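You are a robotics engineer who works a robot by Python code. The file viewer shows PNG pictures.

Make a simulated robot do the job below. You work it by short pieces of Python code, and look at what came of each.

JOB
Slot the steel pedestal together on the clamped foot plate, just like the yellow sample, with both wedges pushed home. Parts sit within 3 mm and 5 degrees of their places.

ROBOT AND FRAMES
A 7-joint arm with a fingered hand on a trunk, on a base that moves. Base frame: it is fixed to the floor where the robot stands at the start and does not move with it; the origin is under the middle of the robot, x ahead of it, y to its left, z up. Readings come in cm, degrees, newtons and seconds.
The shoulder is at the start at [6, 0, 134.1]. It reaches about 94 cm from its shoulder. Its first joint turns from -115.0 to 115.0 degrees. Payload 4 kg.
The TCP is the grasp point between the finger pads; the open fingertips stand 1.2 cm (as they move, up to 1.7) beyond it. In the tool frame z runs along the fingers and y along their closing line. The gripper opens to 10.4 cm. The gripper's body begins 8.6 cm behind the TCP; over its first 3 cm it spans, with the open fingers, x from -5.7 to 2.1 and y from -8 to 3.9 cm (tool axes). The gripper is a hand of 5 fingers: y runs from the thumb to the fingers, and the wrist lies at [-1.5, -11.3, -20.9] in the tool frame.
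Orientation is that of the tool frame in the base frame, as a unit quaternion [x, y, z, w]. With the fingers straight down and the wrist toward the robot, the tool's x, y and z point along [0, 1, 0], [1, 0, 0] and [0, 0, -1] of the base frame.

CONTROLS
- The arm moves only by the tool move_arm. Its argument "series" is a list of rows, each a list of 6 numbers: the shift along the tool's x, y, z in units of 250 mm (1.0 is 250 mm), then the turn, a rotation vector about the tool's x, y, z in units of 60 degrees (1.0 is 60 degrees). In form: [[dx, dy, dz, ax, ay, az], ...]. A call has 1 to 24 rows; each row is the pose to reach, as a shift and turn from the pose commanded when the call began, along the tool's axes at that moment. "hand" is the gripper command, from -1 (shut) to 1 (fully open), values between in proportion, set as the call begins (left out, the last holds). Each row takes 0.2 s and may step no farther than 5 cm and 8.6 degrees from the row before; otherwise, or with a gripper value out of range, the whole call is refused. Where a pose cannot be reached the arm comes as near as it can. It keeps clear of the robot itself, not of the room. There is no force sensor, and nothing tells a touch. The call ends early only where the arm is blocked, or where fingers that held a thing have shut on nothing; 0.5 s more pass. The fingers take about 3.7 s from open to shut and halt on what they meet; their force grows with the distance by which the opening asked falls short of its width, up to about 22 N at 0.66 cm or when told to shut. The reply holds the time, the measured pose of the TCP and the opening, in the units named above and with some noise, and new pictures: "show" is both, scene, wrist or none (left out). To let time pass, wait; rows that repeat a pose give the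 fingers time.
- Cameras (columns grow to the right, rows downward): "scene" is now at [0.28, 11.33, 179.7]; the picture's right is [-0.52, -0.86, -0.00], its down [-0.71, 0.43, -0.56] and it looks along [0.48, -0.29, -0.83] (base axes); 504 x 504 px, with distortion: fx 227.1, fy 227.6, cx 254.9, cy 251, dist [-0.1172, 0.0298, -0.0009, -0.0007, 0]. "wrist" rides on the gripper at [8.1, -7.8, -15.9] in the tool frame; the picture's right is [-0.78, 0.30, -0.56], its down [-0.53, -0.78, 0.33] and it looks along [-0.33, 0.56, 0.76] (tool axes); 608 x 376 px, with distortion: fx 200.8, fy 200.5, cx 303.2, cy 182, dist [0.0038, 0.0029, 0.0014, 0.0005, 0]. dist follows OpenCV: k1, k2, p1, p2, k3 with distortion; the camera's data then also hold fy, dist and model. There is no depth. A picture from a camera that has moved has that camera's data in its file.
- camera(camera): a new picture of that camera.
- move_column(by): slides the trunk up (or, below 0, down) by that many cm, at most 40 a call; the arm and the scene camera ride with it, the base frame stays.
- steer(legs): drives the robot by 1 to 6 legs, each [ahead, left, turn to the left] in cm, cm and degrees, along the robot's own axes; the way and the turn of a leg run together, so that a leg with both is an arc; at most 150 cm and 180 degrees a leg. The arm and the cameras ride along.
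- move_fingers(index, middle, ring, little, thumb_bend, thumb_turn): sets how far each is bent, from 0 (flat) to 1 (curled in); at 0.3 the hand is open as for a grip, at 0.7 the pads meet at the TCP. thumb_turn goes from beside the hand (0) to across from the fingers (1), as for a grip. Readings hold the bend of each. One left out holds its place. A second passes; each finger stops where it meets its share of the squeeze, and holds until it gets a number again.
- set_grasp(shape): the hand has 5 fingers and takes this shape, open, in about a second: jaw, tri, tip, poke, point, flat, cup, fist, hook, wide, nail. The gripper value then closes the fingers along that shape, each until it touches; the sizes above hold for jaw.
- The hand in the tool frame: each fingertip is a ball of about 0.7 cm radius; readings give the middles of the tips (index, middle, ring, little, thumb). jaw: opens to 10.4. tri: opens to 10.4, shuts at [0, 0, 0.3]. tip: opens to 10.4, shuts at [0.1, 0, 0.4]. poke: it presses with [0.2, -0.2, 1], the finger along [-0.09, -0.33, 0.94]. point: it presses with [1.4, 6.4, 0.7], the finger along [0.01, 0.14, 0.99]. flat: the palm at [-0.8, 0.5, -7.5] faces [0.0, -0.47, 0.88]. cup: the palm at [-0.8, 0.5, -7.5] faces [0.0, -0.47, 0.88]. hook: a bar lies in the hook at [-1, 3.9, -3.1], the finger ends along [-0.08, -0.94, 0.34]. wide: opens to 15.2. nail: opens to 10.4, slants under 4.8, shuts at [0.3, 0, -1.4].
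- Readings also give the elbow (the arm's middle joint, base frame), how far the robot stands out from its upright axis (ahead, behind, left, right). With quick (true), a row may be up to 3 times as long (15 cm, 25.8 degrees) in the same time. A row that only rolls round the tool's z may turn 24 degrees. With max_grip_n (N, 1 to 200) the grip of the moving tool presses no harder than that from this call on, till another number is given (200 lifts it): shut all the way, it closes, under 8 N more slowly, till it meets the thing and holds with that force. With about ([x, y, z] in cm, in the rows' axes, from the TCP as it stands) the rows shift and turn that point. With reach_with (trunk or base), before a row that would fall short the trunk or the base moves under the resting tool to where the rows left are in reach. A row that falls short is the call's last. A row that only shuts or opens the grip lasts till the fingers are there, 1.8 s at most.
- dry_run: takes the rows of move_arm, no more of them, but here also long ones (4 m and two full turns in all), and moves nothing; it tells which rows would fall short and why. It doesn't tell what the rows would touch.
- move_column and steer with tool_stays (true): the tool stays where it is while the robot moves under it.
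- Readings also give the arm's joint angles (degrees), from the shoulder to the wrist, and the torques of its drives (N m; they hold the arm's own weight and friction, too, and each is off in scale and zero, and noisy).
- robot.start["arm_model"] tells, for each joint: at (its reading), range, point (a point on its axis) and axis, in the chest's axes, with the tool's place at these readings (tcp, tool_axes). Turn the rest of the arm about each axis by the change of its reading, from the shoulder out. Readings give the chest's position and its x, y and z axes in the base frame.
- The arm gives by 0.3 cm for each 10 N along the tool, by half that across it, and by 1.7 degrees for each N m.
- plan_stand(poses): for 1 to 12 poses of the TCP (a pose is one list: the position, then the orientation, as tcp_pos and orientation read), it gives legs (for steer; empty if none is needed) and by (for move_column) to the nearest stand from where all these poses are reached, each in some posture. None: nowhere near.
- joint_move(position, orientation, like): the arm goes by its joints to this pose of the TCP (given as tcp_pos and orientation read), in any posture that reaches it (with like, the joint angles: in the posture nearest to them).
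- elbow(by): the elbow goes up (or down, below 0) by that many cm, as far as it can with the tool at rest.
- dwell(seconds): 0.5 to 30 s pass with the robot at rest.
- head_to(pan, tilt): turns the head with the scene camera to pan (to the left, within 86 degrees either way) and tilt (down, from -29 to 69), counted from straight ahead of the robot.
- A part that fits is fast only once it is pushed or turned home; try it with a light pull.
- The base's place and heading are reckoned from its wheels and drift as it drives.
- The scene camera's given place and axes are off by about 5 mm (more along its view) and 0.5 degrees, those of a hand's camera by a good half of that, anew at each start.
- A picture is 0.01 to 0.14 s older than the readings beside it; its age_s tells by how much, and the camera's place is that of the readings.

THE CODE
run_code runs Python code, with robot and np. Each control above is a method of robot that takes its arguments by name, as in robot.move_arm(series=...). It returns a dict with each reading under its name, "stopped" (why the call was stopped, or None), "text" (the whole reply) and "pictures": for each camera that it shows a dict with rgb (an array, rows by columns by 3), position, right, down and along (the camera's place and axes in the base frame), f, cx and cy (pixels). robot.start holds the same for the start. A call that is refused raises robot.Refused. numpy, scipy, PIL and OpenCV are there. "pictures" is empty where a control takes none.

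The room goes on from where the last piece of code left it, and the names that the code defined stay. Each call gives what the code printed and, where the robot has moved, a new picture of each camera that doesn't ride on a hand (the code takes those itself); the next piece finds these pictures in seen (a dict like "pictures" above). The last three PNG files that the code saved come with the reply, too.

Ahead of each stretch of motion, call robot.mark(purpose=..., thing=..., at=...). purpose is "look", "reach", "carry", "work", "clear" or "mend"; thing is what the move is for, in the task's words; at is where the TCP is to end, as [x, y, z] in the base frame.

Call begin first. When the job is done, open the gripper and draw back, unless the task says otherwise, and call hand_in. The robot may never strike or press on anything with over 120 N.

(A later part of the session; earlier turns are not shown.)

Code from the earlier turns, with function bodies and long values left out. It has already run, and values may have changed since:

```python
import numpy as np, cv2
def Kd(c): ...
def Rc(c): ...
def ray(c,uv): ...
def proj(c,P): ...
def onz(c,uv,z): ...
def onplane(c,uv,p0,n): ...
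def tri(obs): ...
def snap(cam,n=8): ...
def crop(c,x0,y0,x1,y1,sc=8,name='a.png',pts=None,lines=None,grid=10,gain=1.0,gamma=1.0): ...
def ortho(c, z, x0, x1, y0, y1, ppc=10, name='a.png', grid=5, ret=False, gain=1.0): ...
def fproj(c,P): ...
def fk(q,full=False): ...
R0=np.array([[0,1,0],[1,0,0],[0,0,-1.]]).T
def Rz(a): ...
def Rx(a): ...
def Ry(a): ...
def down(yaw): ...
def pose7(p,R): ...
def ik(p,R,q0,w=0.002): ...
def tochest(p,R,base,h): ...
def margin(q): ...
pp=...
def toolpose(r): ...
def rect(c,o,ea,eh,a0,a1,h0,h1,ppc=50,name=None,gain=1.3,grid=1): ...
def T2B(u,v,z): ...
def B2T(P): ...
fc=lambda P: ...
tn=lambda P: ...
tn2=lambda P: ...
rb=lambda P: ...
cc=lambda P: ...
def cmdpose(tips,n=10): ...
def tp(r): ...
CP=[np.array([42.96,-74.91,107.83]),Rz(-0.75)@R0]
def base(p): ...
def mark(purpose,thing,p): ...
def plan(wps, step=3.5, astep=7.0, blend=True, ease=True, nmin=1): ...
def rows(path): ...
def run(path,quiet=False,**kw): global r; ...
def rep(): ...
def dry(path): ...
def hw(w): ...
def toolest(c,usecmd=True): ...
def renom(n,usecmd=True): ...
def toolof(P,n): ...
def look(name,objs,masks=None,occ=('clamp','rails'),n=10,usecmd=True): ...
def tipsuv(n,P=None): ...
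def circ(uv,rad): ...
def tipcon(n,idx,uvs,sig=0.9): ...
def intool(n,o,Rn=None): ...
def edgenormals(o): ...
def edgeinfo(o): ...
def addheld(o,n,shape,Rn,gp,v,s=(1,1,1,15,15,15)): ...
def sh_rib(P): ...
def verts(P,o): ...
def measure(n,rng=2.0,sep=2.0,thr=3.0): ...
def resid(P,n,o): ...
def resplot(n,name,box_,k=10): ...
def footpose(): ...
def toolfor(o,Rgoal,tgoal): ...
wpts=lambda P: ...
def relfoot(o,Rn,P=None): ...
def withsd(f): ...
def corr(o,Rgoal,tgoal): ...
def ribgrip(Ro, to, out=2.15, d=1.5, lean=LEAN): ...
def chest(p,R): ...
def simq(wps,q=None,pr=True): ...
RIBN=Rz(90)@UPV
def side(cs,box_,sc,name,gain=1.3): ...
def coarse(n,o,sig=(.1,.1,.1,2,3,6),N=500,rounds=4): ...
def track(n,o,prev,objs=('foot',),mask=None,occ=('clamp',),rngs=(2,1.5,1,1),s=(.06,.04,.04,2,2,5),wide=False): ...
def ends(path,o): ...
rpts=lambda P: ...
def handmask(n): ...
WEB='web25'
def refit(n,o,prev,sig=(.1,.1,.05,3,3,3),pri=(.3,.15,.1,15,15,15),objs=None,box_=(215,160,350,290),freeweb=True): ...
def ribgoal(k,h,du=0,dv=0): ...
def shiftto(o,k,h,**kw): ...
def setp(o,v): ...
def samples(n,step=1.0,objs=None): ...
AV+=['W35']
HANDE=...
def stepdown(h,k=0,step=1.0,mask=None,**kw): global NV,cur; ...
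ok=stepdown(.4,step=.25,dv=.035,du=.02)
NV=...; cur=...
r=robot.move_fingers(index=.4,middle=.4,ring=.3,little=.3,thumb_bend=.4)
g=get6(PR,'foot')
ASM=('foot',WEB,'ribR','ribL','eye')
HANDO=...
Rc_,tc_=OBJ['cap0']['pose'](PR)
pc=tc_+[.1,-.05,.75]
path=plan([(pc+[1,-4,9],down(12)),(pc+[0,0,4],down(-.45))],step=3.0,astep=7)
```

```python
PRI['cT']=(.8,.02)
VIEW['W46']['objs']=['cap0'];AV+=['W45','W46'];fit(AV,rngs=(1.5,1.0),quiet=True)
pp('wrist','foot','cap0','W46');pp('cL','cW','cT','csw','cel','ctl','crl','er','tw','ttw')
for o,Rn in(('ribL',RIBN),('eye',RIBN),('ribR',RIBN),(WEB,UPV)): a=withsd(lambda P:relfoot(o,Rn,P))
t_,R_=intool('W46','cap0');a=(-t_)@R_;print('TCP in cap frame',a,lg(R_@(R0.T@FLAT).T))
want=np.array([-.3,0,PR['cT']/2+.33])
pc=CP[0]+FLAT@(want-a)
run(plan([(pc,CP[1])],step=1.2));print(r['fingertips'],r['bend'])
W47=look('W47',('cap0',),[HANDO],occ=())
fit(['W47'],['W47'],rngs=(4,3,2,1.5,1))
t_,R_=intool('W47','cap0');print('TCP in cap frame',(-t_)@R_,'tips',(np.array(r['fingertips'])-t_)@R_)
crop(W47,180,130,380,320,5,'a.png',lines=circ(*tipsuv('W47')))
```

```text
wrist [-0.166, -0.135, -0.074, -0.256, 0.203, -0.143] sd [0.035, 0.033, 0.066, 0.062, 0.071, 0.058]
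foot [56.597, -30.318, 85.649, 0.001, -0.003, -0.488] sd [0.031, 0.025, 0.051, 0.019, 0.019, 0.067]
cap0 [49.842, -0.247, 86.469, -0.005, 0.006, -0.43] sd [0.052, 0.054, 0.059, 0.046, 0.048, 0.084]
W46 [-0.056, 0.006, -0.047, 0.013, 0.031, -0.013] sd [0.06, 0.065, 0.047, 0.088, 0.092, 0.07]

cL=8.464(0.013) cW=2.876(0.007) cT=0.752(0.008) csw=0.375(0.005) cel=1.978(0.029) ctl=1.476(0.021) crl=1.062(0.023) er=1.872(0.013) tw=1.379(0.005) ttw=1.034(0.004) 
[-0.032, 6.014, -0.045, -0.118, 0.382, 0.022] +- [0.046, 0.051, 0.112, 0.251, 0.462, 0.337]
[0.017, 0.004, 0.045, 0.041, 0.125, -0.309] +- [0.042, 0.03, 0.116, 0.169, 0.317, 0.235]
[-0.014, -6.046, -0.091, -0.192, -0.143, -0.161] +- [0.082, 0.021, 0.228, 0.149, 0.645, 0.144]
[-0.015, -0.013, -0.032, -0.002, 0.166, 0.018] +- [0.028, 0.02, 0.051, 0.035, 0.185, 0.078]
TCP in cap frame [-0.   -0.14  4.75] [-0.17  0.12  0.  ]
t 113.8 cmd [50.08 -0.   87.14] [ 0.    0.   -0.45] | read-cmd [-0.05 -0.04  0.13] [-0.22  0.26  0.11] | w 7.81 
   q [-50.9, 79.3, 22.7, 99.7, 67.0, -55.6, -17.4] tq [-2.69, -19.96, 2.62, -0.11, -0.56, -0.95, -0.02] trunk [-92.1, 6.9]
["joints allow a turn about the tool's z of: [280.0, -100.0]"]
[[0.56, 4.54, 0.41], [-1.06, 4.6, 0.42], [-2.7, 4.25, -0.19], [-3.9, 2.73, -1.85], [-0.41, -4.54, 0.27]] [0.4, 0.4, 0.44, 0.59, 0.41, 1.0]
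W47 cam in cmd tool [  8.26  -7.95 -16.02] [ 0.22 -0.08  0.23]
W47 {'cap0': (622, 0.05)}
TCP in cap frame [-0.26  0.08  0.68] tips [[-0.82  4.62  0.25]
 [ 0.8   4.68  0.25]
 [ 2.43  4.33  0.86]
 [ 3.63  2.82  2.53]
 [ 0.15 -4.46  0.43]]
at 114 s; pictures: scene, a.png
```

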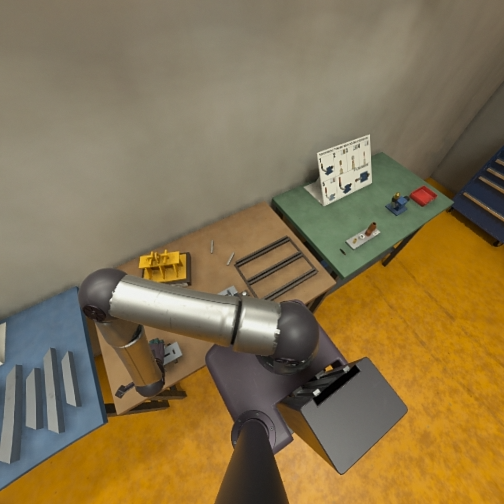

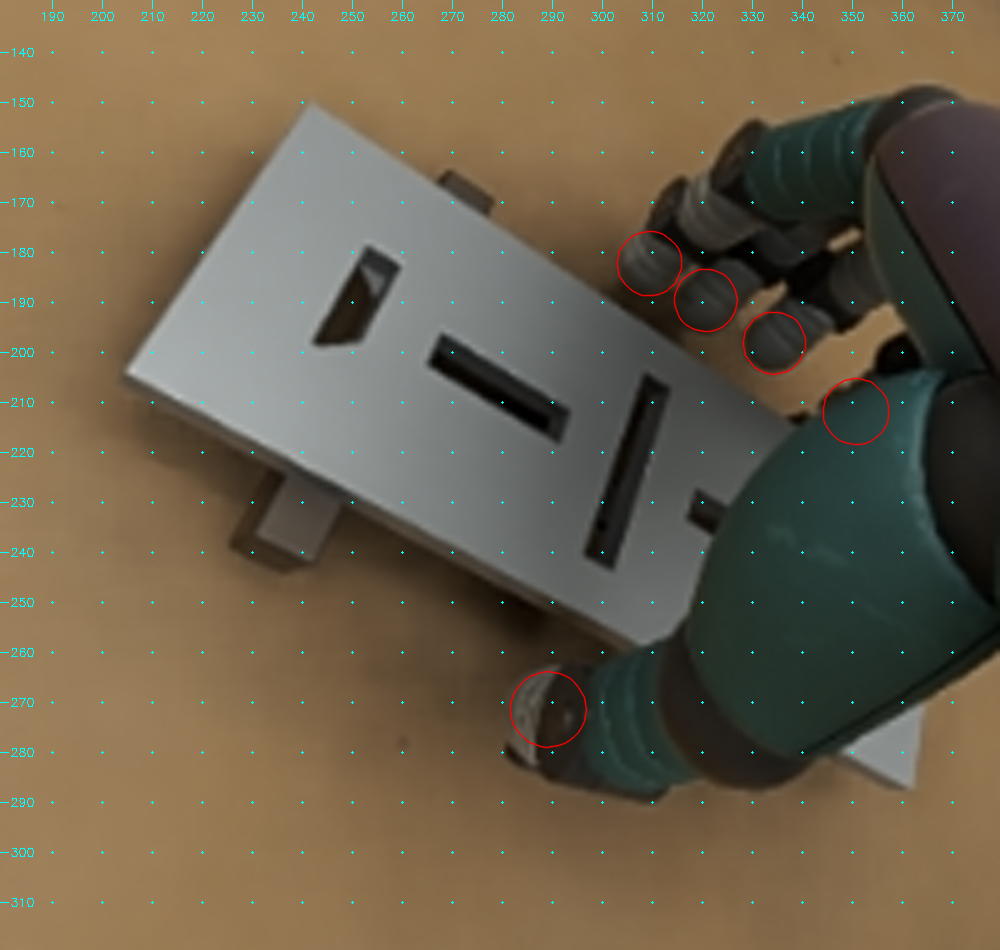

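```python
run([(CP[0]+[-.05,0,.06],CP[1])],max_grip_n=200,quiet=True)
r=robot.move_fingers(index=.7,middle=.7,thumb_bend=.7);rep();print(r['fingertips'],r['bend'])
W48=look('W48',('cap0',),[HANDO],occ=())
fit(['W48'],['W48'],rngs=(4,3,2,1.5,1))
t_,R_=intool('W48','cap0');print('TCP in cap frame',(-t_)@R_,'tips',(np.array(r['fingertips'])-t_)@R_)
crop(W48,180,130,380,320,5,'a.png',lines=circ(*tipsuv('W48')))
```

```text
t 115.9 cmd [50.03 -0.   87.2 ] [ 0.    0.   -0.45] | read-cmd [-0.23  0.04  0.16] [-0.22  0.26  0.11] | w 5.35 
   q [-51.0, 79.0, 22.9, 99.9, 67.2, -55.8, -17.4] tq [-2.43, -19.79, 2.53, -0.56, -0.6, -0.7, 0.0] trunk [-92.1, 6.9]
[[1.13, 4.2, 0.69], [-1.28, 4.05, 0.88], [-2.64, 5.92, 0.04], [-4.1, 4.87, -1.64], [-0.17, -2.69, 0.65]] [0.42, 0.42, 0.3, 0.4, 0.36, 1.0]
W48 cam in cmd tool [  8.14  -8.04 -16.07] [ 0.16 -0.02  0.07]
W48 {'cap0': (342, 0.09)}
TCP in cap frame [-0.12 -0.    0.86] tips [[-1.24  4.2   0.15]
 [ 1.17  4.04 -0.03]
 [ 2.53  5.91  0.81]
 [ 3.99  4.86  2.5 ]
 [ 0.04 -2.7   0.21]]
at 116 s; pictures: scene, a.png
```

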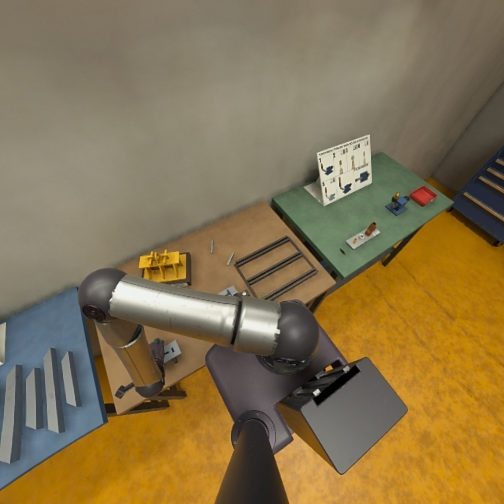

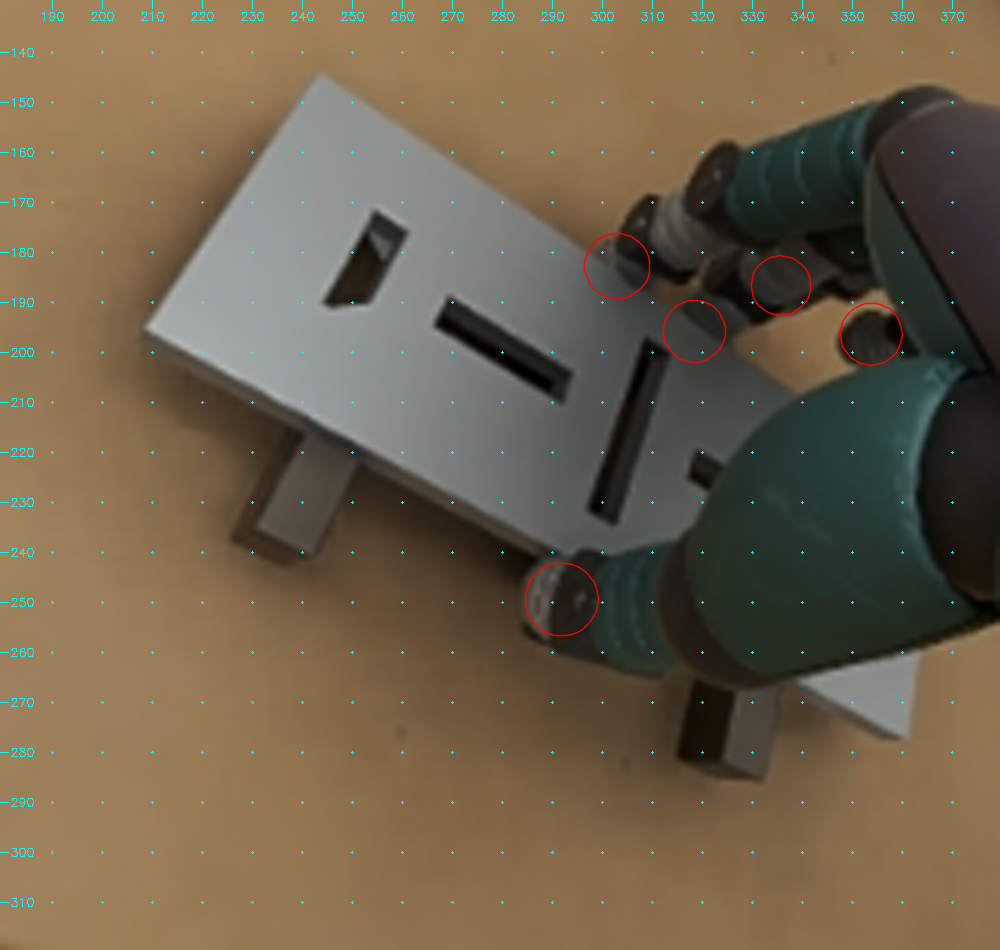

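```python
HANDK=[(294,181),(302,166),(322,154),(360,143),(385,150),(445,195),(490,230),(608,230),(608,376),(425,376),(385,290),(378,259),(332,271),(310,264),(294,263),(282,255),(283,243),(293,236),(313,235),(322,216),(338,203),(322,202),(306,190)]
RHC=R0.T@FLAT
VIEW['W48']['objs']=[];VIEW['W48']['masks']=[HANDK];setp('W48',[0]*6)
addheld('cap48','W48',sh_cap,RHC,[0,0,.38],[-.26,.75,.36,0,0,0],(.5,.5,.5,10,10,10));OBJ['cap48']['bev']='bevf'
fit(['W48'],['cap48'],rngs=(4,3,2,1.5,1));pp('cap48')
mark('carry','steel cap plate onto the ribs and tenons',[55.8,-30.0,93.4])
run(plan([(CP[0]+[0,0,1.5],CP[1])],step=.5));print(r['fingertips'],r['bend'])
W49=look('W49',(),[HANDK],occ=())
addheld('cap49','W49',sh_cap,RHC,[0,0,.38],get6(PR,'cap48'),(.5,.5,.5,10,10,10));OBJ['cap49']['bev']='bevf'
coarse('W49','cap49',(.15,.2,.15,3,3,2),N=1000)
fit(['W49'],['cap49'],rngs=(3,2,1.5,1));pp('cap49')
t_,R_=intool('W49','cap49');print('tips',(np.array(r['fingertips'])-t_)@R_)
resplot('W49','a.png',(190,130,380,300))
```

```text
W48 {'cap48': (587, 0.05)}
cap48 [-0.118, 0.756, 0.477, -0.244, 0.135, -0.424] sd [0.003, 0.007, 0.01, 0.187, 0.128, 0.063]

t 117.5 cmd [50.03 -0.   88.7 ] [ 0.    0.   -0.45] | read-cmd [-0.22  0.03  0.06] [-0.21  0.43  0.11] | w 5.35 
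   q [-50.6, 77.0, 23.4, 101.4, 68.2, -55.8, -18.2] tq [-2.47, -22.9, 3.53, -0.54, -0.66, -1.62, -0.1] trunk [-92.1, 6.9]
["joints allow a turn about the tool's z of: [280.0, -270.0]"]
[[1.13, 4.2, 0.69], [-1.33, 3.99, 1.03], [-2.64, 5.92, 0.04], [-4.11, 5.02, -1.67], [-0.07, -2.67, 0.59]] [0.42, 0.42, 0.3, 0.39, 0.36, 1.0]
W49 cam in cmd tool [  8.13  -8.02 -15.85] [0.18 0.02 0.25]
coarse [-0.07  0.7   0.63 -0.82 -1.12  0.03] 11.209801846846938
W49 {'cap49': (606, 0.05)}
cap49 [-0.076, 0.72, 0.638, -0.655, -0.661, -0.337] sd [0.003, 0.007, 0.01, 0.198, 0.131, 0.063]

tips [[-1.19  3.49  0.3 ]
 [ 1.27  3.26 -0.06]
 [ 2.6   5.19  0.89]
 [ 4.09  4.3   2.59]
 [-0.03 -3.39  0.47]]
at 117 s; pictures: scene, a.png
```

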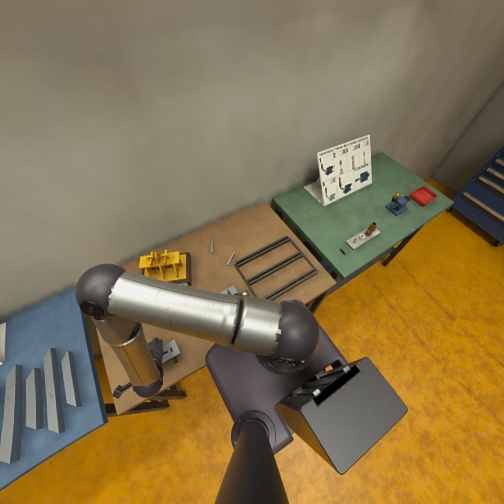

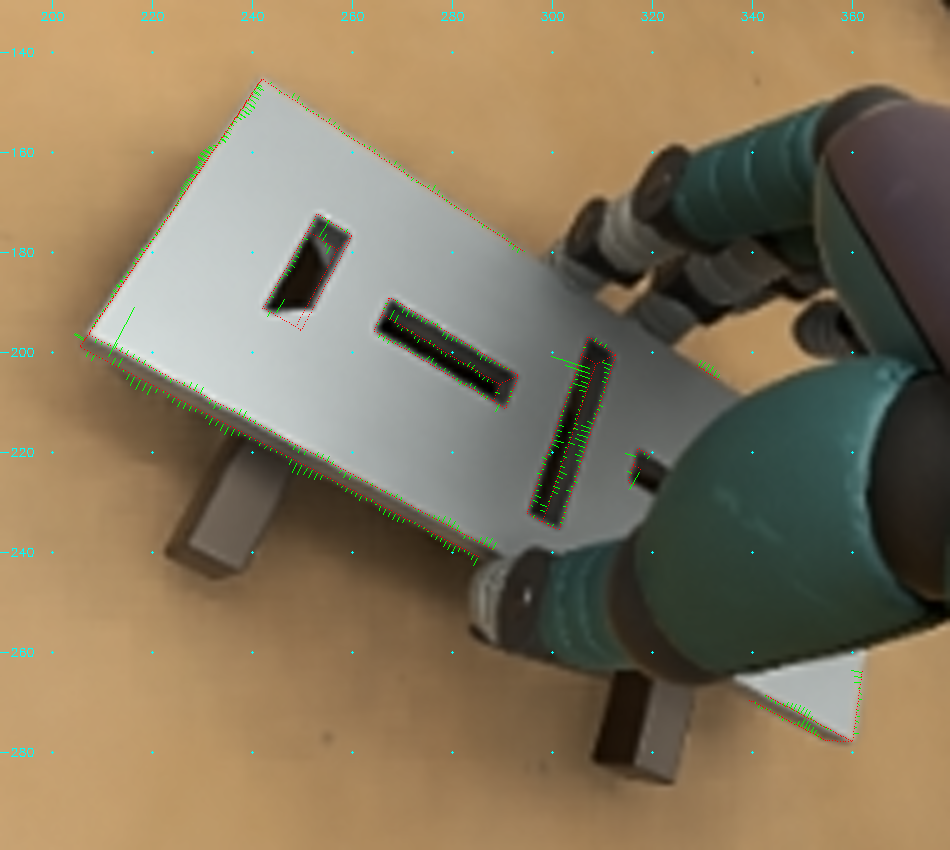

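```python
def capgoal(h,du=0,dv=0):
    Rf,tf=footpose();return Rf@FLAT,tf+Rf@np.array([0.01+du,-.01+dv,h])
p1,Rg=toolfor('cap49',*capgoal(12.9));p1=p1+[.15,-.07,0]
path=plan([(CP[0]+[0,0,3],CP[1]),(p1+[-3.5,18,.9],Rg),(p1+[0,1,.9],Rg),(p1,Rg)],step=2.4)
for p,R in path: print(p)
if dry(path+[(p1-[0,0,6.5],Rg)]):
    run(path);print(r['fingertips'],r['bend'])
    W50=track('W50','cap50','cap49',ASM,HANDK,s=(.2,.2,.2,5,5,5),wide=True)
    withsd(lambda P:relfoot('cap50',FLAT,P))
    resplot('W50','a.png',(140,130,380,340))
```

```text
[50.03 -0.   89.61]
[50.1  -0.33 91.24]
[50.36 -1.58 92.83]
[50.73 -3.4  94.12]
[51.1  -5.21 95.41]
[51.47 -7.03 96.71]
[51.84 -8.84 98.  ]
[ 52.21 -10.66  99.29]
[ 52.6  -12.58 100.22]
[ 53.04 -14.71 100.48]
[ 53.49 -16.93 100.48]
[ 53.95 -19.14 100.48]
[ 54.4  -21.35 100.48]
[ 54.86 -23.56 100.48]
[ 55.31 -25.77 100.48]
[ 55.76 -27.97 100.43]
[ 56.03 -29.63 100.13]
[ 56.04 -30.32  99.58]
every row is in reach
t 121.5 cmd [ 56.04 -30.32  99.58] [ 0.66  0.65 -0.83] | read-cmd [-0.2   0.16 -0.01] [-0.11  0.12 -0.  ] | w 5.35 
   q [-7.4, 55.7, 7.2, 141.8, 13.8, -54.4, -1.8] tq [-2.68, -16.81, 0.9, 2.39, -0.43, -1.8, 0.05] trunk [-92.1, 6.9]
["joints allow a turn about the tool's z of: [330.0, -340.0]"]
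[[1.13, 4.2, 0.69], [-1.33, 3.99, 1.03], [-2.64, 5.92, 0.04], [-4.11, 5.02, -1.67], [-0.07, -2.67, 0.59]] [0.42, 0.42, 0.3, 0.39, 0.36, 1.0]
W50 cam in cmd tool [  8.38  -7.96 -15.87] [ 0.04 -0.05  0.07]
coarse [-0.1   0.78  0.68  0.06 -0.96  0.11] 10.356359378012865
W50 {'foot': (432, 0.15), 'web25': (15, 0.18), 'ribR': (67, 0.25), 'ribL': (93, 0.27), 'eye': (96, 0.34), 'cap50': (487, 0.08)}
W50 [0.035, 0.117, -0.095, -0.104, 0.171, -0.032] sd [0.04, 0.028, 0.024, 0.055, 0.077, 0.032]
cap50 [-0.09, 0.74, 0.673, -0.826, -0.726, -0.291] sd [0.003, 0.009, 0.012, 0.231, 0.15, 0.071]

tool-cmd [-0.14  0.23 -0.11] [-0.17  0.22 -0.03]
[0.033, 0.128, 12.75, -0.239, 0.048, -0.075] +- [0.02, 0.012, 0.023, 0.161, 0.243, 0.077]
at 122 s; pictures: scene, a.png
```

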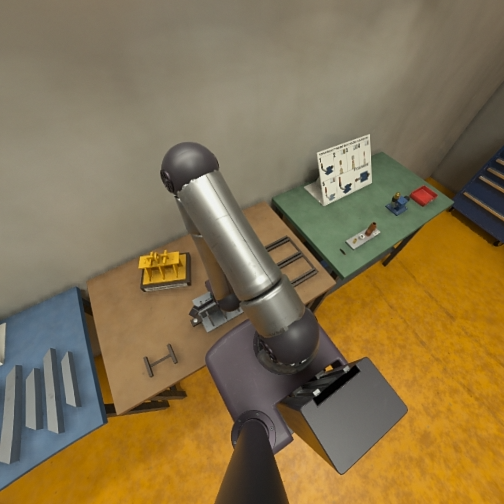

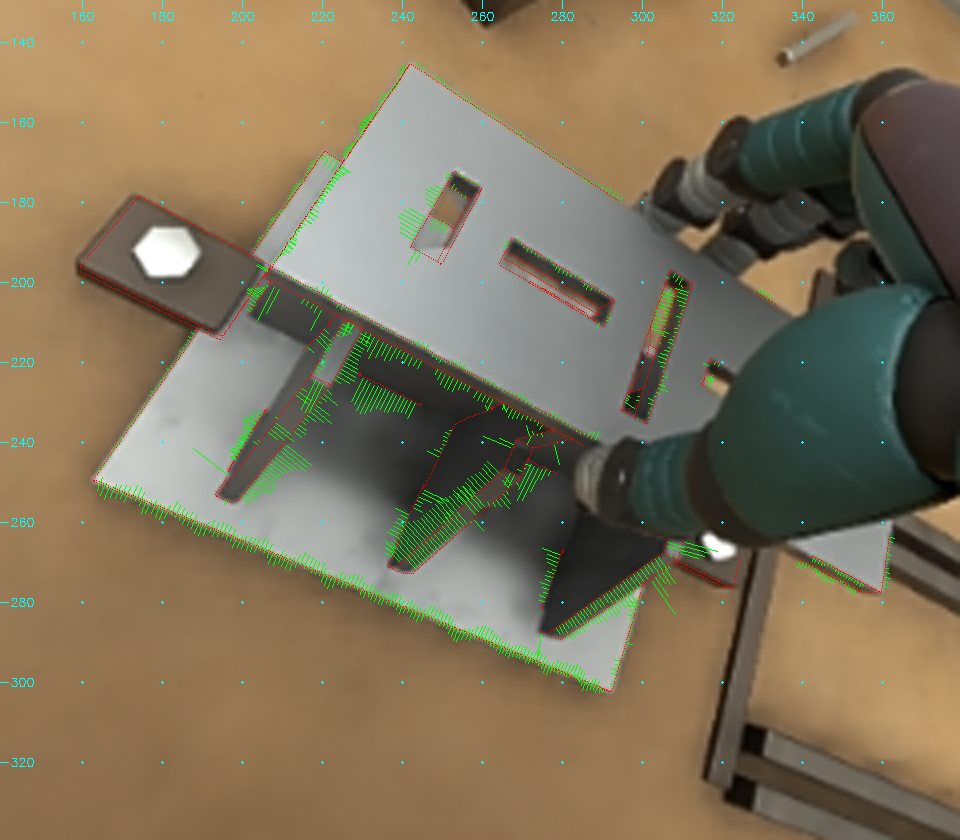

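```python
g=get6(PR,'foot');Rf,tf=footpose()
for o,k in(('ribL',1),('eye',0),('ribR',-1)):
    t_=tf+Rf@[0,k*PR['P'],.006];par6(o,[*t_,0,0,g[5]],[.03,.03,.002,.3,.03,.3])
par6(WEB,[g[0],g[1],g[2]+.006,0,0,g[5]],[.03,.03,.002,.03,.3,.2])
VIEW['W34']['objs']=['foot','ribR',WEB,'ribL']
fit(['W34','W45','W42','W50'],['W34','W45','W42','W50','cap50','ribL','ribR','eye',WEB],rngs=(1.5,1,1))
for o,Rn in(('ribL',RIBN),('eye',RIBN),('ribR',RIBN),(WEB,UPV),('cap50',FLAT)): a=withsd(lambda P:relfoot(o,Rn,P))
def ptfoot(o,loc):
    R,t=OBJ[o]['pose'](PR);return Rf.T@(t+R@np.array(loc)-tf)
print('eye top',ptfoot('eye',[0,12,0]),'tenons',ptfoot(WEB,[-3,10.8,0]),ptfoot(WEB,[3,10.8,0]),'tabs',ptfoot('ribL',[0,8,0]),ptfoot('ribR',[0,8,0]))
NV=50;cur='cap50'
def capdown(h,step=.3,**kw):
    global NV,cur
    h0=relfoot(cur,FLAT)[2]
    pa,Ra=corr(cur,*capgoal(h0-.03,**kw));pb=pa-[0,0,h0-.03-h]
    n=max(int(np.ceil((h0-h)/step)),1)
    run([(pa,Ra)]+[(pa+(pb-pa)*f,Ra) for f in np.arange(1,n+1)/n])
    NV+=1;prev=cur;cur='cap%d'%NV
    c=track('W%d'%NV,cur,prev,ASM,HANDK,s=(.1,.1,.1,3,3,3))
    a=withsd(lambda P:relfoot(cur,FLAT,P))
    resplot('W%d'%NV,'a.png',(150,130,380,330));crop(c,235,165,335,245,11,'b.png',gain=1.3)
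    return abs(a[2]-h)<.15 and np.abs(a[3:]).max()<1.0 and np.abs(a[:2]).max()<.2
print(capdown(12.35))
```

```text
W34 {'foot': (699, 0.08), 'ribR': (303, 0.2), 'web25': (1022, 0.19), 'ribL': (146, 0.25)}
W45 {'foot': (515, 0.09), 'web25': (233, 0.15), 'ribR': (125, 0.1), 'ribL': (132, 0.1), 'eye': (170, 0.12), 'cap0': (258, 0.06)}
W42 {'foot': (503, 0.11), 'web25': (258, 0.16), 'ribR': (175, 0.13), 'ribL': (110, 0.11), 'eye42': (181, 0.12)}
W50 {'foot': (433, 0.14), 'web25': (36, 0.26), 'ribR': (84, 0.1), 'ribL': (114, 0.15), 'eye': (97, 0.14), 'cap50': (492, 0.08)}
[-0.058, 5.98, 0.006, 0.039, 0.004, -0.01] +- [0.01, 0.008, 0.002, 0.083, 0.03, 0.105]
[0.024, 0.014, 0.006, 0.12, 0.0, -0.351] +- [0.012, 0.015, 0.002, 0.092, 0.03, 0.148]
[-0.004, -6.049, 0.005, -0.131, 0.024, 0.044] +- [0.009, 0.004, 0.002, 0.045, 0.029, 0.048]
[-0.031, -0.06, 0.008, -0.034, -0.151, 0.042] +- [0.005, 0.004, 0.002, 0.024, 0.053, 0.033]
[0.027, 0.086, 12.773, -0.083, 0.041, -0.076] +- [0.019, 0.014, 0.023, 0.159, 0.238, 0.076]
eye top [ 0.02 -0.01 12.01] tenons [-0.06  2.95 10.81] [-0.06 -3.05 10.81] tabs [-0.06  5.98  8.01] [-0.   -6.03  8.01]
t 122.5 cmd [ 56.03 -30.42  99.15] [ 0.75  0.61 -0.75] | read-cmd [-0.14  0.19 -0.  ] [-0.19  0.16 -0.17] | w 5.35 
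   q [-7.2, 56.6, 7.0, 141.5, 13.3, -54.9, -1.7] tq [-2.91, -16.9, 0.74, 2.21, -0.51, -1.81, 0.04] trunk [-92.1, 6.9]
["joints allow a turn about the tool's z of: [330.0, -340.0]"]
W51 cam in cmd tool [  8.19  -7.96 -15.83] [ 0.25 -0.08  0.07]
W51 {'foot': (432, 0.13), 'web25': (35, 0.23), 'ribR': (80, 0.11), 'ribL': (96, 0.13), 'eye': (100, 0.13), 'cap51': (489, 0.08)}
W51 [0.059, 0.037, 0.018, -0.022, 0.153, -0.041] sd [0.038, 0.026, 0.021, 0.052, 0.073, 0.03]
cap51 [-0.088, 0.739, 0.671, -0.81, -0.75, -0.29] sd [0.003, 0.008, 0.012, 0.227, 0.148, 0.07]

tool-cmd [-0.1   0.1  -0.02] [-0.14  0.27 -0.13]
[0.056, -0.087, 12.419, -0.153, 0.07, -0.104] +- [0.018, 0.011, 0.021, 0.158, 0.239, 0.076]
True
at 123 s; pictures: scene, a.png, b.png
```

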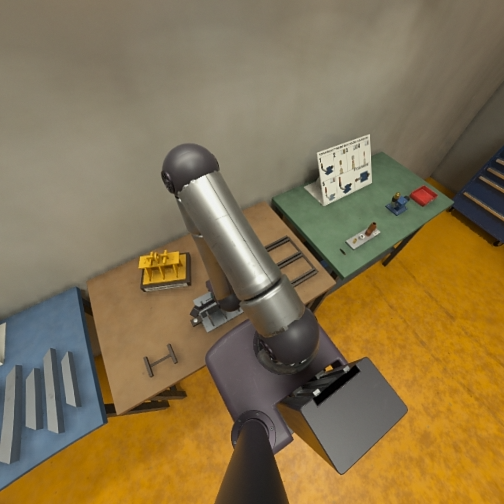

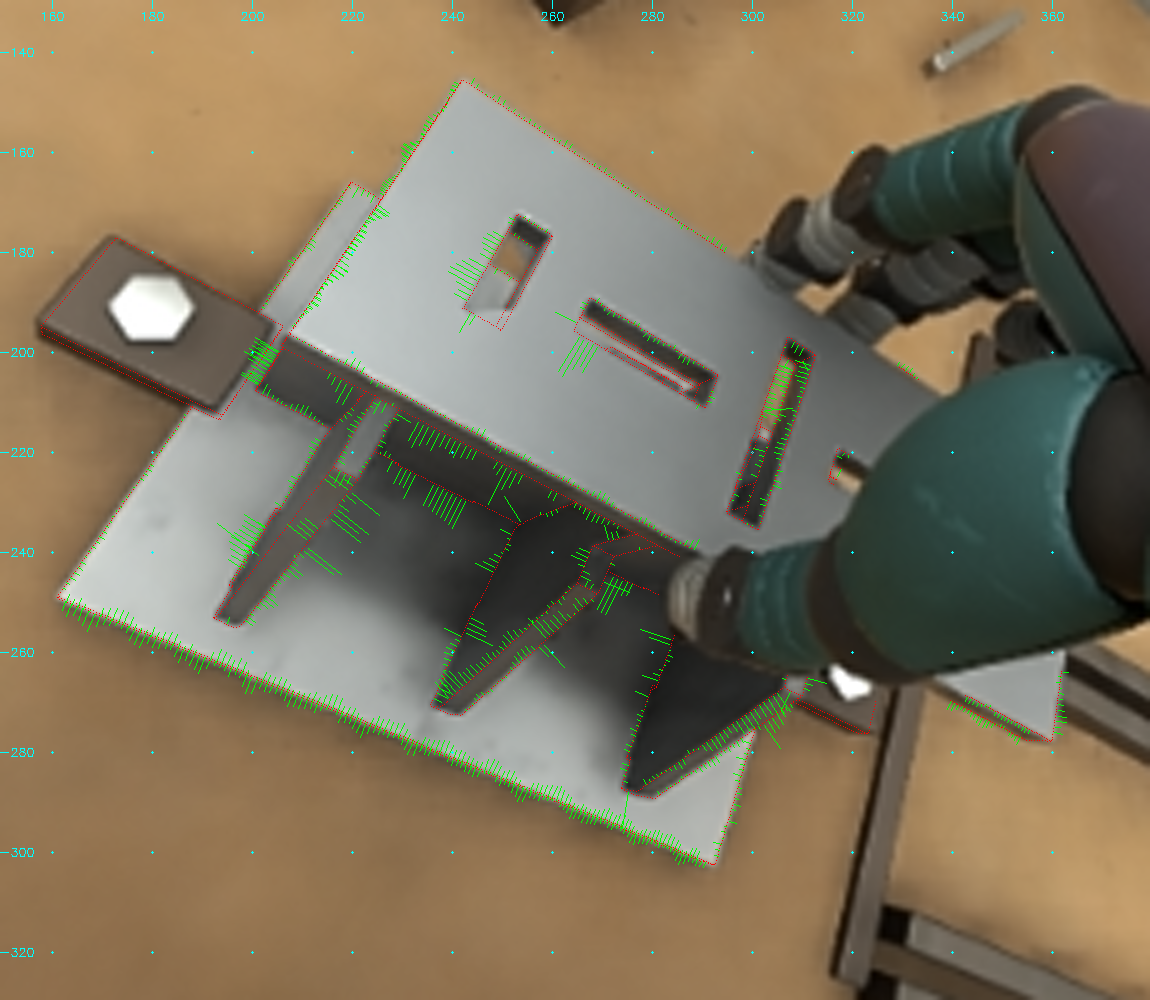

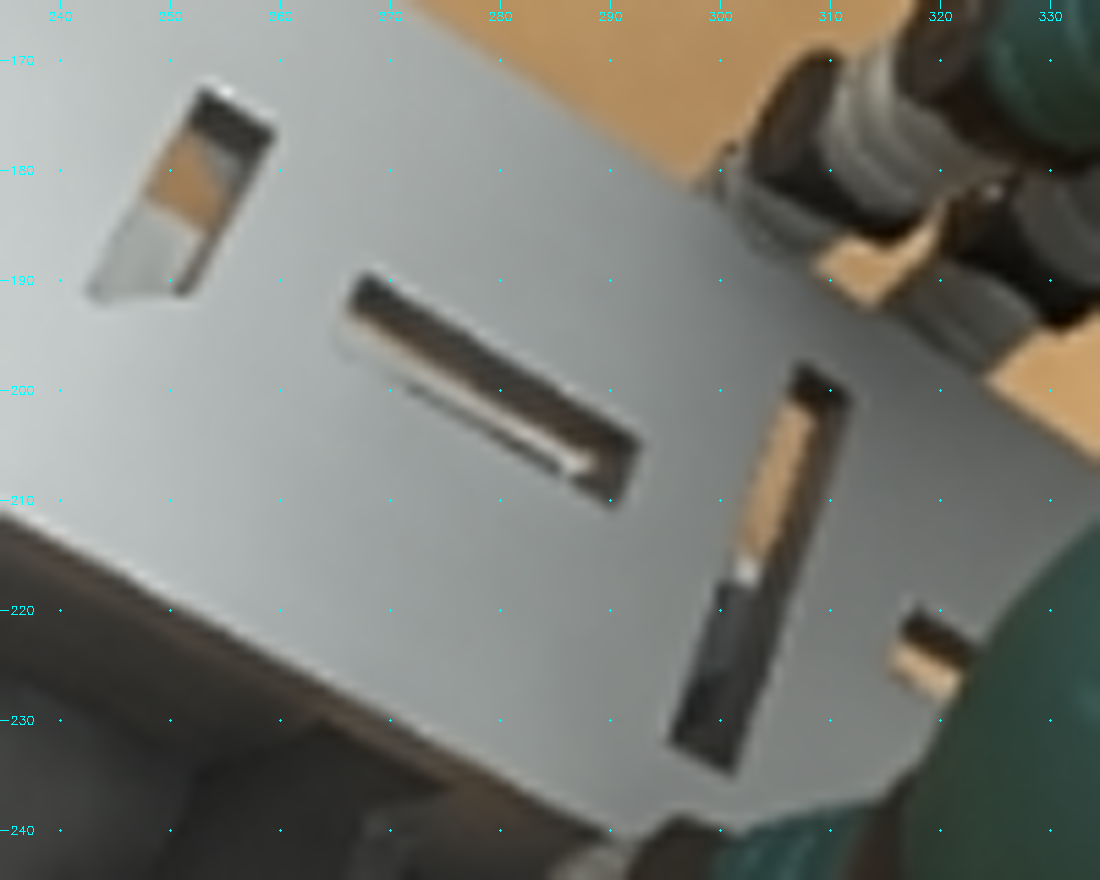

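```python
def capgoal(h,du=0,dv=0):
    Rf,tf=footpose();return Rf@FLAT,tf+Rf@np.array([-.03+du,-.02+dv,h])
def soft(h,k=.35,**kw):
    a=relfoot(cur,FLAT);return capdown(h,du=(a[0]+.03)*k,dv=(a[1]+.02)*k,**kw)
ok=soft(11.85,step=.2)
if ok: ok=soft(11.05)
print(ok)
```

```text
t 123.7 cmd [ 55.97 -30.38  98.58] [ 0.9   0.54 -0.64] | read-cmd [-0.06 -0.03 -0.01] [-0.11  0.12  0.14] | w 5.35 
   q [-6.6, 58.1, 6.7, 141.0, 11.6, -56.1, -1.4] tq [-1.87, -17.19, 1.04, 1.97, -0.4, -1.86, -0.03] trunk [-92.1, 6.9]
["joints allow a turn about the tool's z of: [330.0, -340.0]"]
W52 cam in cmd tool [  8.16  -7.9  -15.86] [-0.19  0.22  0.26]
W52 {'foot': (364, 0.14), 'web25': (25, 0.13), 'ribR': (77, 0.08), 'ribL': (95, 0.16), 'eye': (106, 0.11), 'cap52': (509, 0.09)}
W52 [0.026, 0.006, 0.02, 0.045, 0.126, 0.034] sd [0.037, 0.025, 0.02, 0.05, 0.073, 0.037]
cap52 [-0.086, 0.74, 0.671, -0.793, -0.711, -0.307] sd [0.004, 0.008, 0.012, 0.227, 0.15, 0.073]

tool-cmd [-0.06  0.04 -0.02] [0.04 0.18 0.2 ]
[0.049, -0.097, 11.849, 0.224, -0.064, 0.353] +- [0.018, 0.011, 0.02, 0.159, 0.238, 0.081]
t 125.0 cmd [ 55.92 -30.32  97.79] [ 0.68  0.6  -1.  ] | read-cmd [-0.03  0.09  0.18] [0.2  0.13 0.08] | w 5.35 
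   q [-7.0, 59.8, 6.8, 140.2, 12.4, -56.8, -1.2] tq [-2.57, -16.85, 1.23, 2.06, -0.41, -1.86, -0.01] trunk [-92.1, 6.9]
["joints allow a turn about the tool's z of: [330.0, -340.0]"]
W53 cam in cmd tool [  8.06  -7.93 -16.03] [-0.06  0.31 -0.06]
W53 {'foot': (349, 0.12), 'web25': (29, 0.14), 'ribR': (75, 0.16), 'ribL': (106, 0.2), 'eye': (118, 0.13), 'cap53': (449, 0.08)}
W53 [0.044, 0.011, 0.021, 0.089, 0.157, 0.024] sd [0.036, 0.025, 0.02, 0.05, 0.073, 0.037]
cap53 [-0.091, 0.741, 0.672, -0.796, -0.738, -0.309] sd [0.004, 0.009, 0.015, 0.235, 0.16, 0.075]

tool-cmd [-0.05  0.07  0.08] [0.25 0.23 0.08]
[-0.001, -0.016, 11.154, 0.187, 0.047, -0.123] +- [0.018, 0.011, 0.022, 0.169, 0.246, 0.084]
True
at 125 s; pictures: scene, a.png, b.png
```

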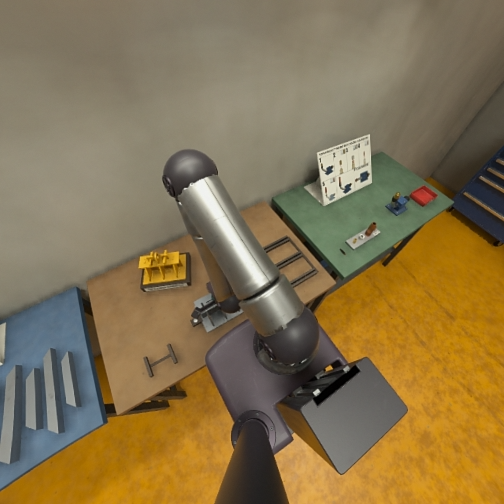

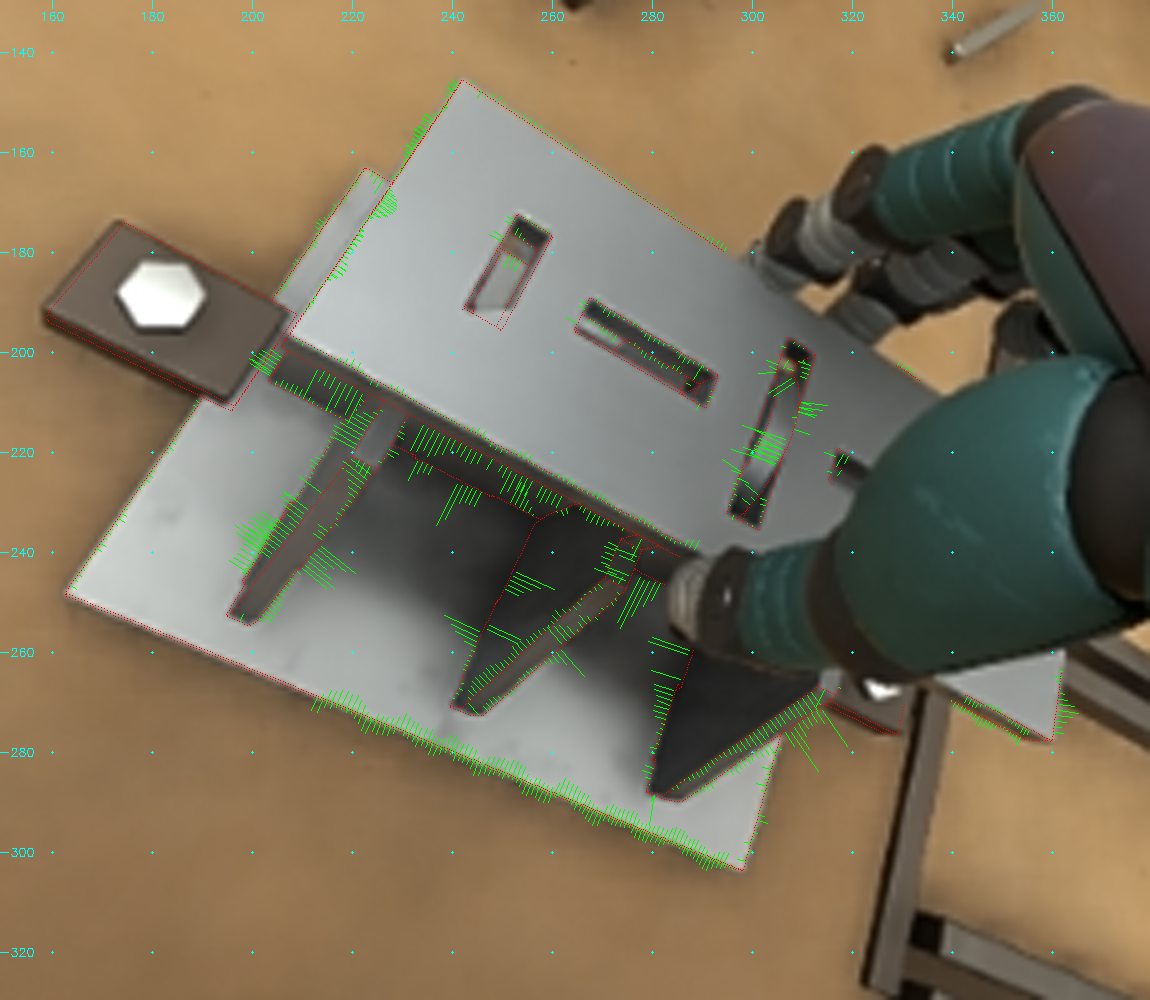

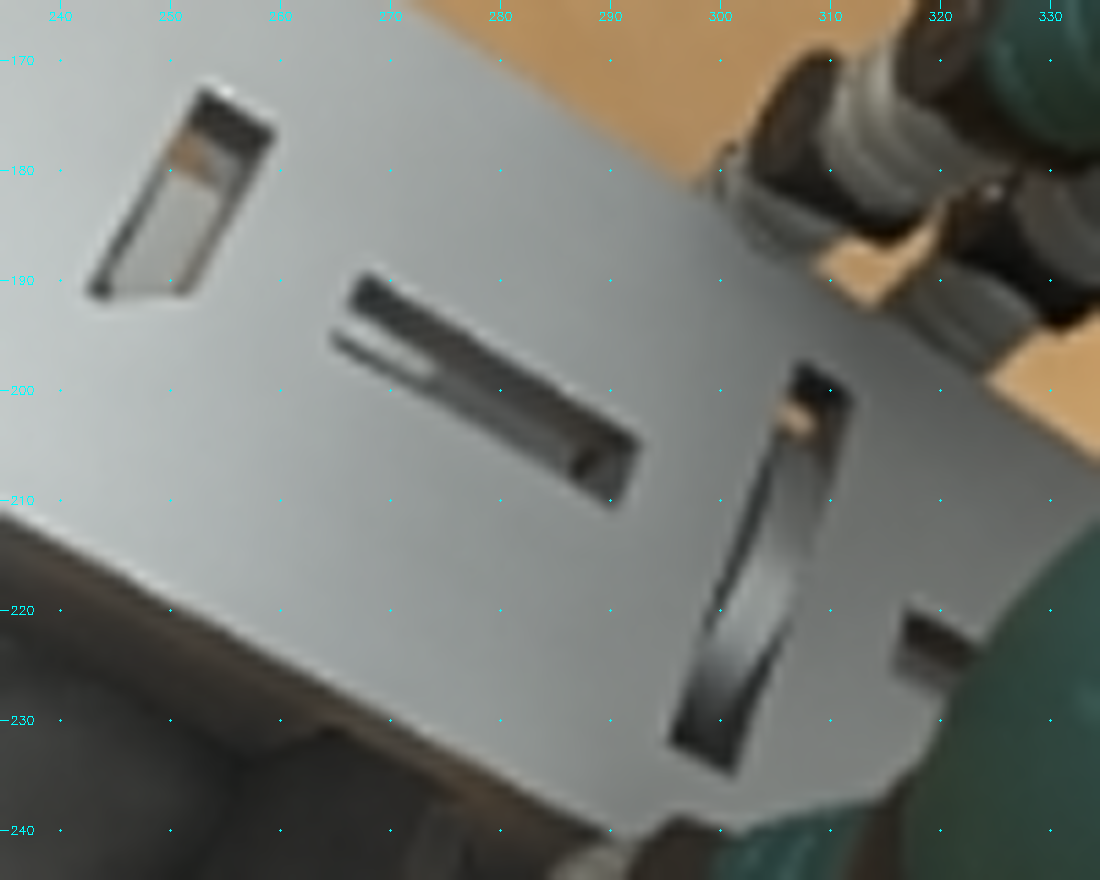

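```python
ok=soft(10.5,step=.2)
if ok: ok=soft(8.25,step=.6)
print(ok)
```

```text
t 126.5 cmd [ 55.9  -30.32  97.13] [ 0.49  0.55 -0.88] | read-cmd [-0.16  0.04  0.08] [ 0.03 -0.11 -0.04] | w 5.35 
   q [-7.5, 61.6, 6.8, 139.5, 12.8, -58.3, -1.2] tq [-3.64, -16.49, 1.55, 3.25, -0.41, -1.74, -0.06] trunk [-92.1, 6.9]
["joints allow a turn about the tool's z of: [330.0, -340.0]"]
W54 cam in cmd tool [  8.34  -7.91 -15.87] [-0.19  0.11 -0.14]
W54 {'foot': (174, 0.07), 'web25': (62, 0.33), 'ribR': (76, 0.17), 'ribL': (99, 0.19), 'eye': (143, 0.17), 'cap54': (433, 0.09)}
W54 [-0.007, -0.055, 0.042, 0.132, -0.005, -0.015] sd [0.032, 0.021, 0.017, 0.042, 0.069, 0.041]
cap54 [-0.103, 0.74, 0.667, -0.814, -0.865, -0.48] sd [0.004, 0.01, 0.015, 0.258, 0.171, 0.08]

tool-cmd [-0.09  0.08  0.04] [ 0.21 -0.09 -0.02]
[-0.049, -0.027, 10.469, -0.164, -0.341, 0.073] +- [0.016, 0.009, 0.021, 0.177, 0.267, 0.09]
t 127.9 cmd [ 55.92 -30.32  94.92] [ 0.65  0.9  -0.95] | read-cmd [-0.18  0.15  0.1 ] [0.16 0.09 0.03] | w 5.36 
   q [-7.3, 66.3, 6.3, 136.7, 11.6, -59.6, -0.7] tq [-2.49, -17.03, 1.19, 2.97, -0.52, -1.72, -0.02] trunk [-92.1, 6.9]
["joints allow a turn about the tool's z of: [330.0, -340.0]"]
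W55 cam in cmd tool [  8.18  -7.95 -15.97] [-0.08  0.19  0.01]
W55 {'foot': (169, 0.08), 'web25': (71, 0.14), 'ribR': (77, 0.13), 'ribL': (102, 0.16), 'eye': (197, 0.17), 'cap55': (403, 0.09)}
W55 [-0.029, 0.009, -0.017, 0.043, -0.107, 0.014] sd [0.023, 0.018, 0.011, 0.04, 0.062, 0.044]
cap55 [-0.107, 0.758, 0.686, -0.955, -1.051, -0.365] sd [0.004, 0.01, 0.015, 0.267, 0.167, 0.081]

tool-cmd [-0.11  0.11  0.04] [ 0.15 -0.06  0.06]
[-0.04, 0.003, 8.23, -0.248, -0.115, -0.033] +- [0.013, 0.008, 0.02, 0.173, 0.274, 0.092]
True
at 128 s; pictures: scene, a.png, b.png
```

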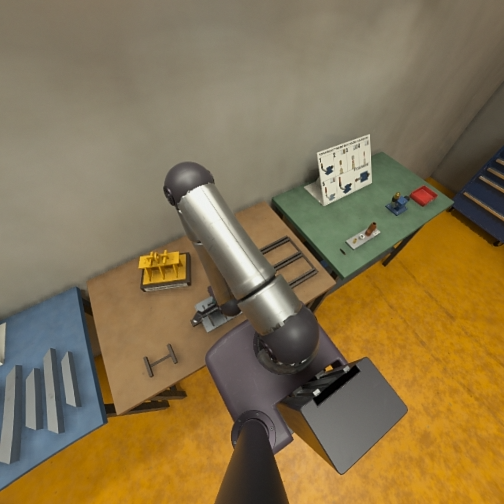

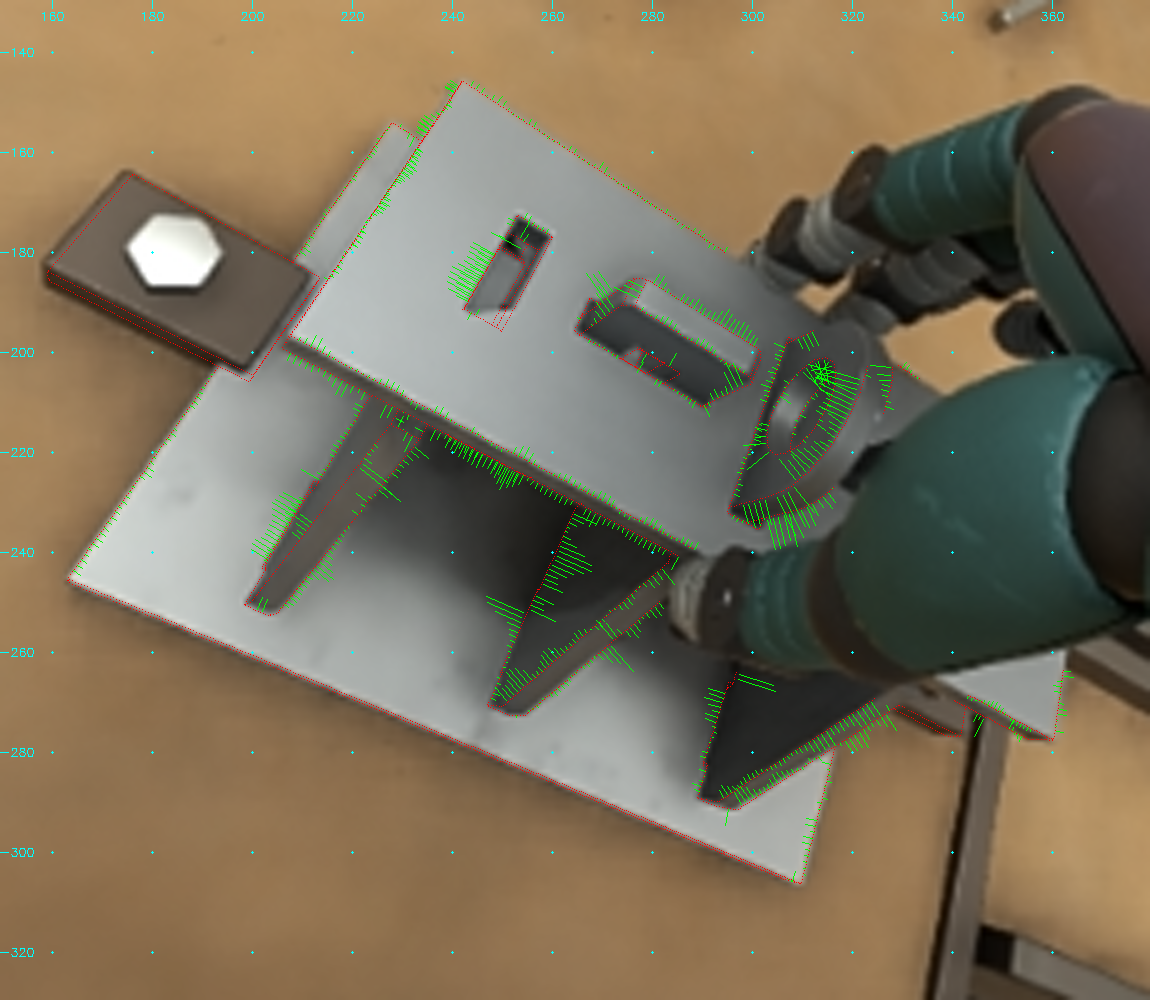

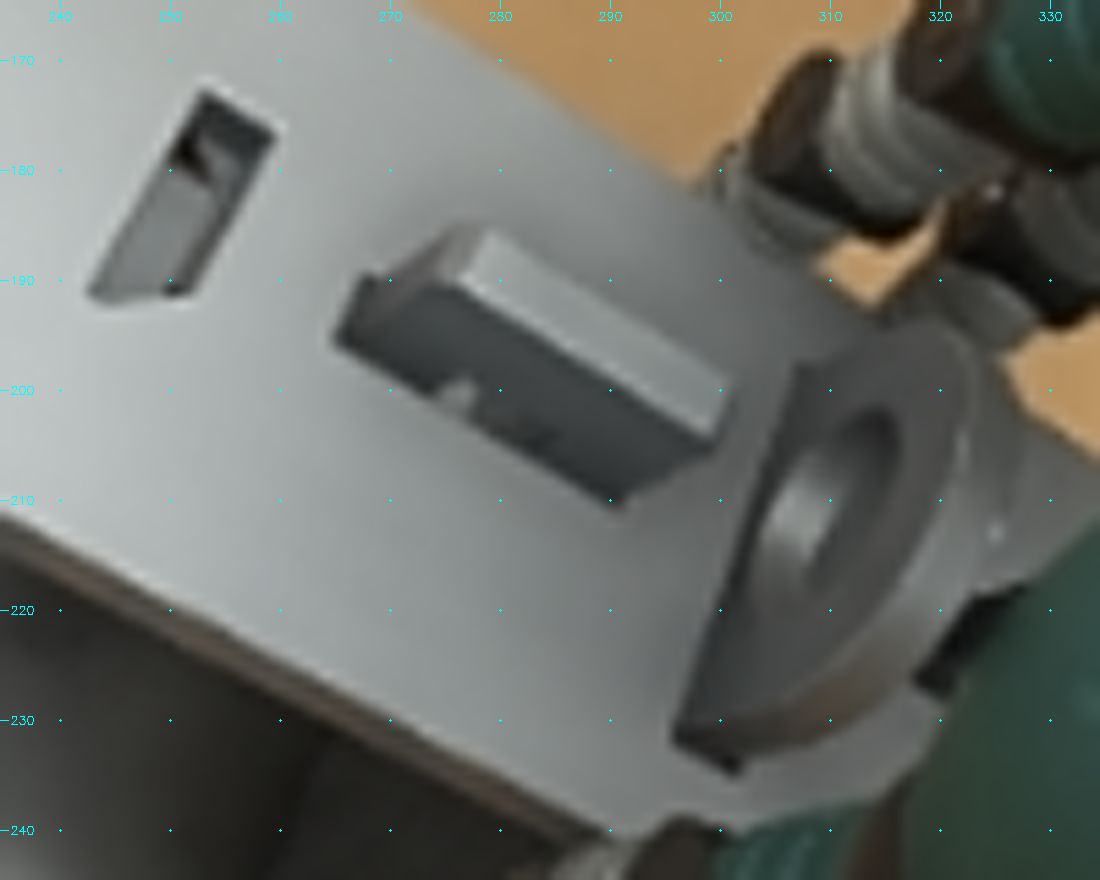

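```python
ok=soft(7.6,step=.2)
if ok: ok=soft(6.85,step=.25)
print(ok)
```

```text
t 129.3 cmd [ 55.93 -30.34  94.29] [ 0.9   1.01 -0.92] | read-cmd [-0.13  0.09  0.16] [-0.08 -0.02 -0.  ] | w 5.36 
   q [-7.3, 67.5, 6.2, 136.0, 11.3, -60.0, -0.6] tq [-2.57, -17.82, 1.05, 3.31, -0.43, -1.81, 0.04] trunk [-92.1, 6.9]
["joints allow a turn about the tool's z of: [330.0, -340.0]"]
W56 cam in cmd tool [  8.23  -7.88 -15.91] [-0.04  0.03  0.12]
W56 {'foot': (154, 0.09), 'web25': (91, 0.17), 'ribR': (80, 0.14), 'ribL': (85, 0.12), 'eye': (189, 0.21), 'cap56': (376, 0.08)}
W56 [-0.051, 0.047, -0.01, -0.033, -0.119, 0.002] sd [0.023, 0.018, 0.011, 0.04, 0.063, 0.043]
cap56 [-0.102, 0.759, 0.692, -0.925, -0.926, -0.337] sd [0.004, 0.011, 0.015, 0.297, 0.185, 0.084]

tool-cmd [-0.08  0.11  0.07] [-0.07 -0.12  0.04]
[-0.006, -0.012, 7.622, -0.099, -0.027, -0.045] +- [0.014, 0.007, 0.02, 0.19, 0.304, 0.094]
t 130.6 cmd [ 55.91 -30.34  93.51] [ 1.    1.04 -0.87] | read-cmd [-0.12  0.13  0.1 ] [-0.13 -0.3  -0.05] | w 5.36 
   q [-7.3, 69.1, 6.0, 135.2, 11.0, -61.1, -0.4] tq [-1.91, -15.67, 1.84, 3.68, -0.48, -0.98, -0.06] trunk [-92.1, 6.9]
["joints allow a turn about the tool's z of: [330.0, -340.0]"]
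W57 cam in cmd tool [  8.24  -8.07 -15.92] [-0.15 -0.26  0.01]
W57 {'foot': (161, 0.08), 'web25': (116, 0.24), 'ribR': (81, 0.1), 'ribL': (91, 0.25), 'eye': (173, 0.21), 'cap57': (384, 0.08)}
W57 [-0.016, 0.022, 0.091, -0.066, -0.099, -0.007] sd [0.022, 0.018, 0.01, 0.042, 0.065, 0.042]
cap57 [-0.098, 0.762, 0.634, -1.157, -1.092, -0.264] sd [0.004, 0.011, 0.015, 0.299, 0.187, 0.085]

tool-cmd [-0.1   0.08  0.17] [-0.16 -0.28 -0.02]
[-0.031, -0.046, 7.006, -0.259, -0.394, -0.14] +- [0.014, 0.007, 0.02, 0.192, 0.306, 0.094]
False
at 131 s; pictures: scene, a.png, b.png
```

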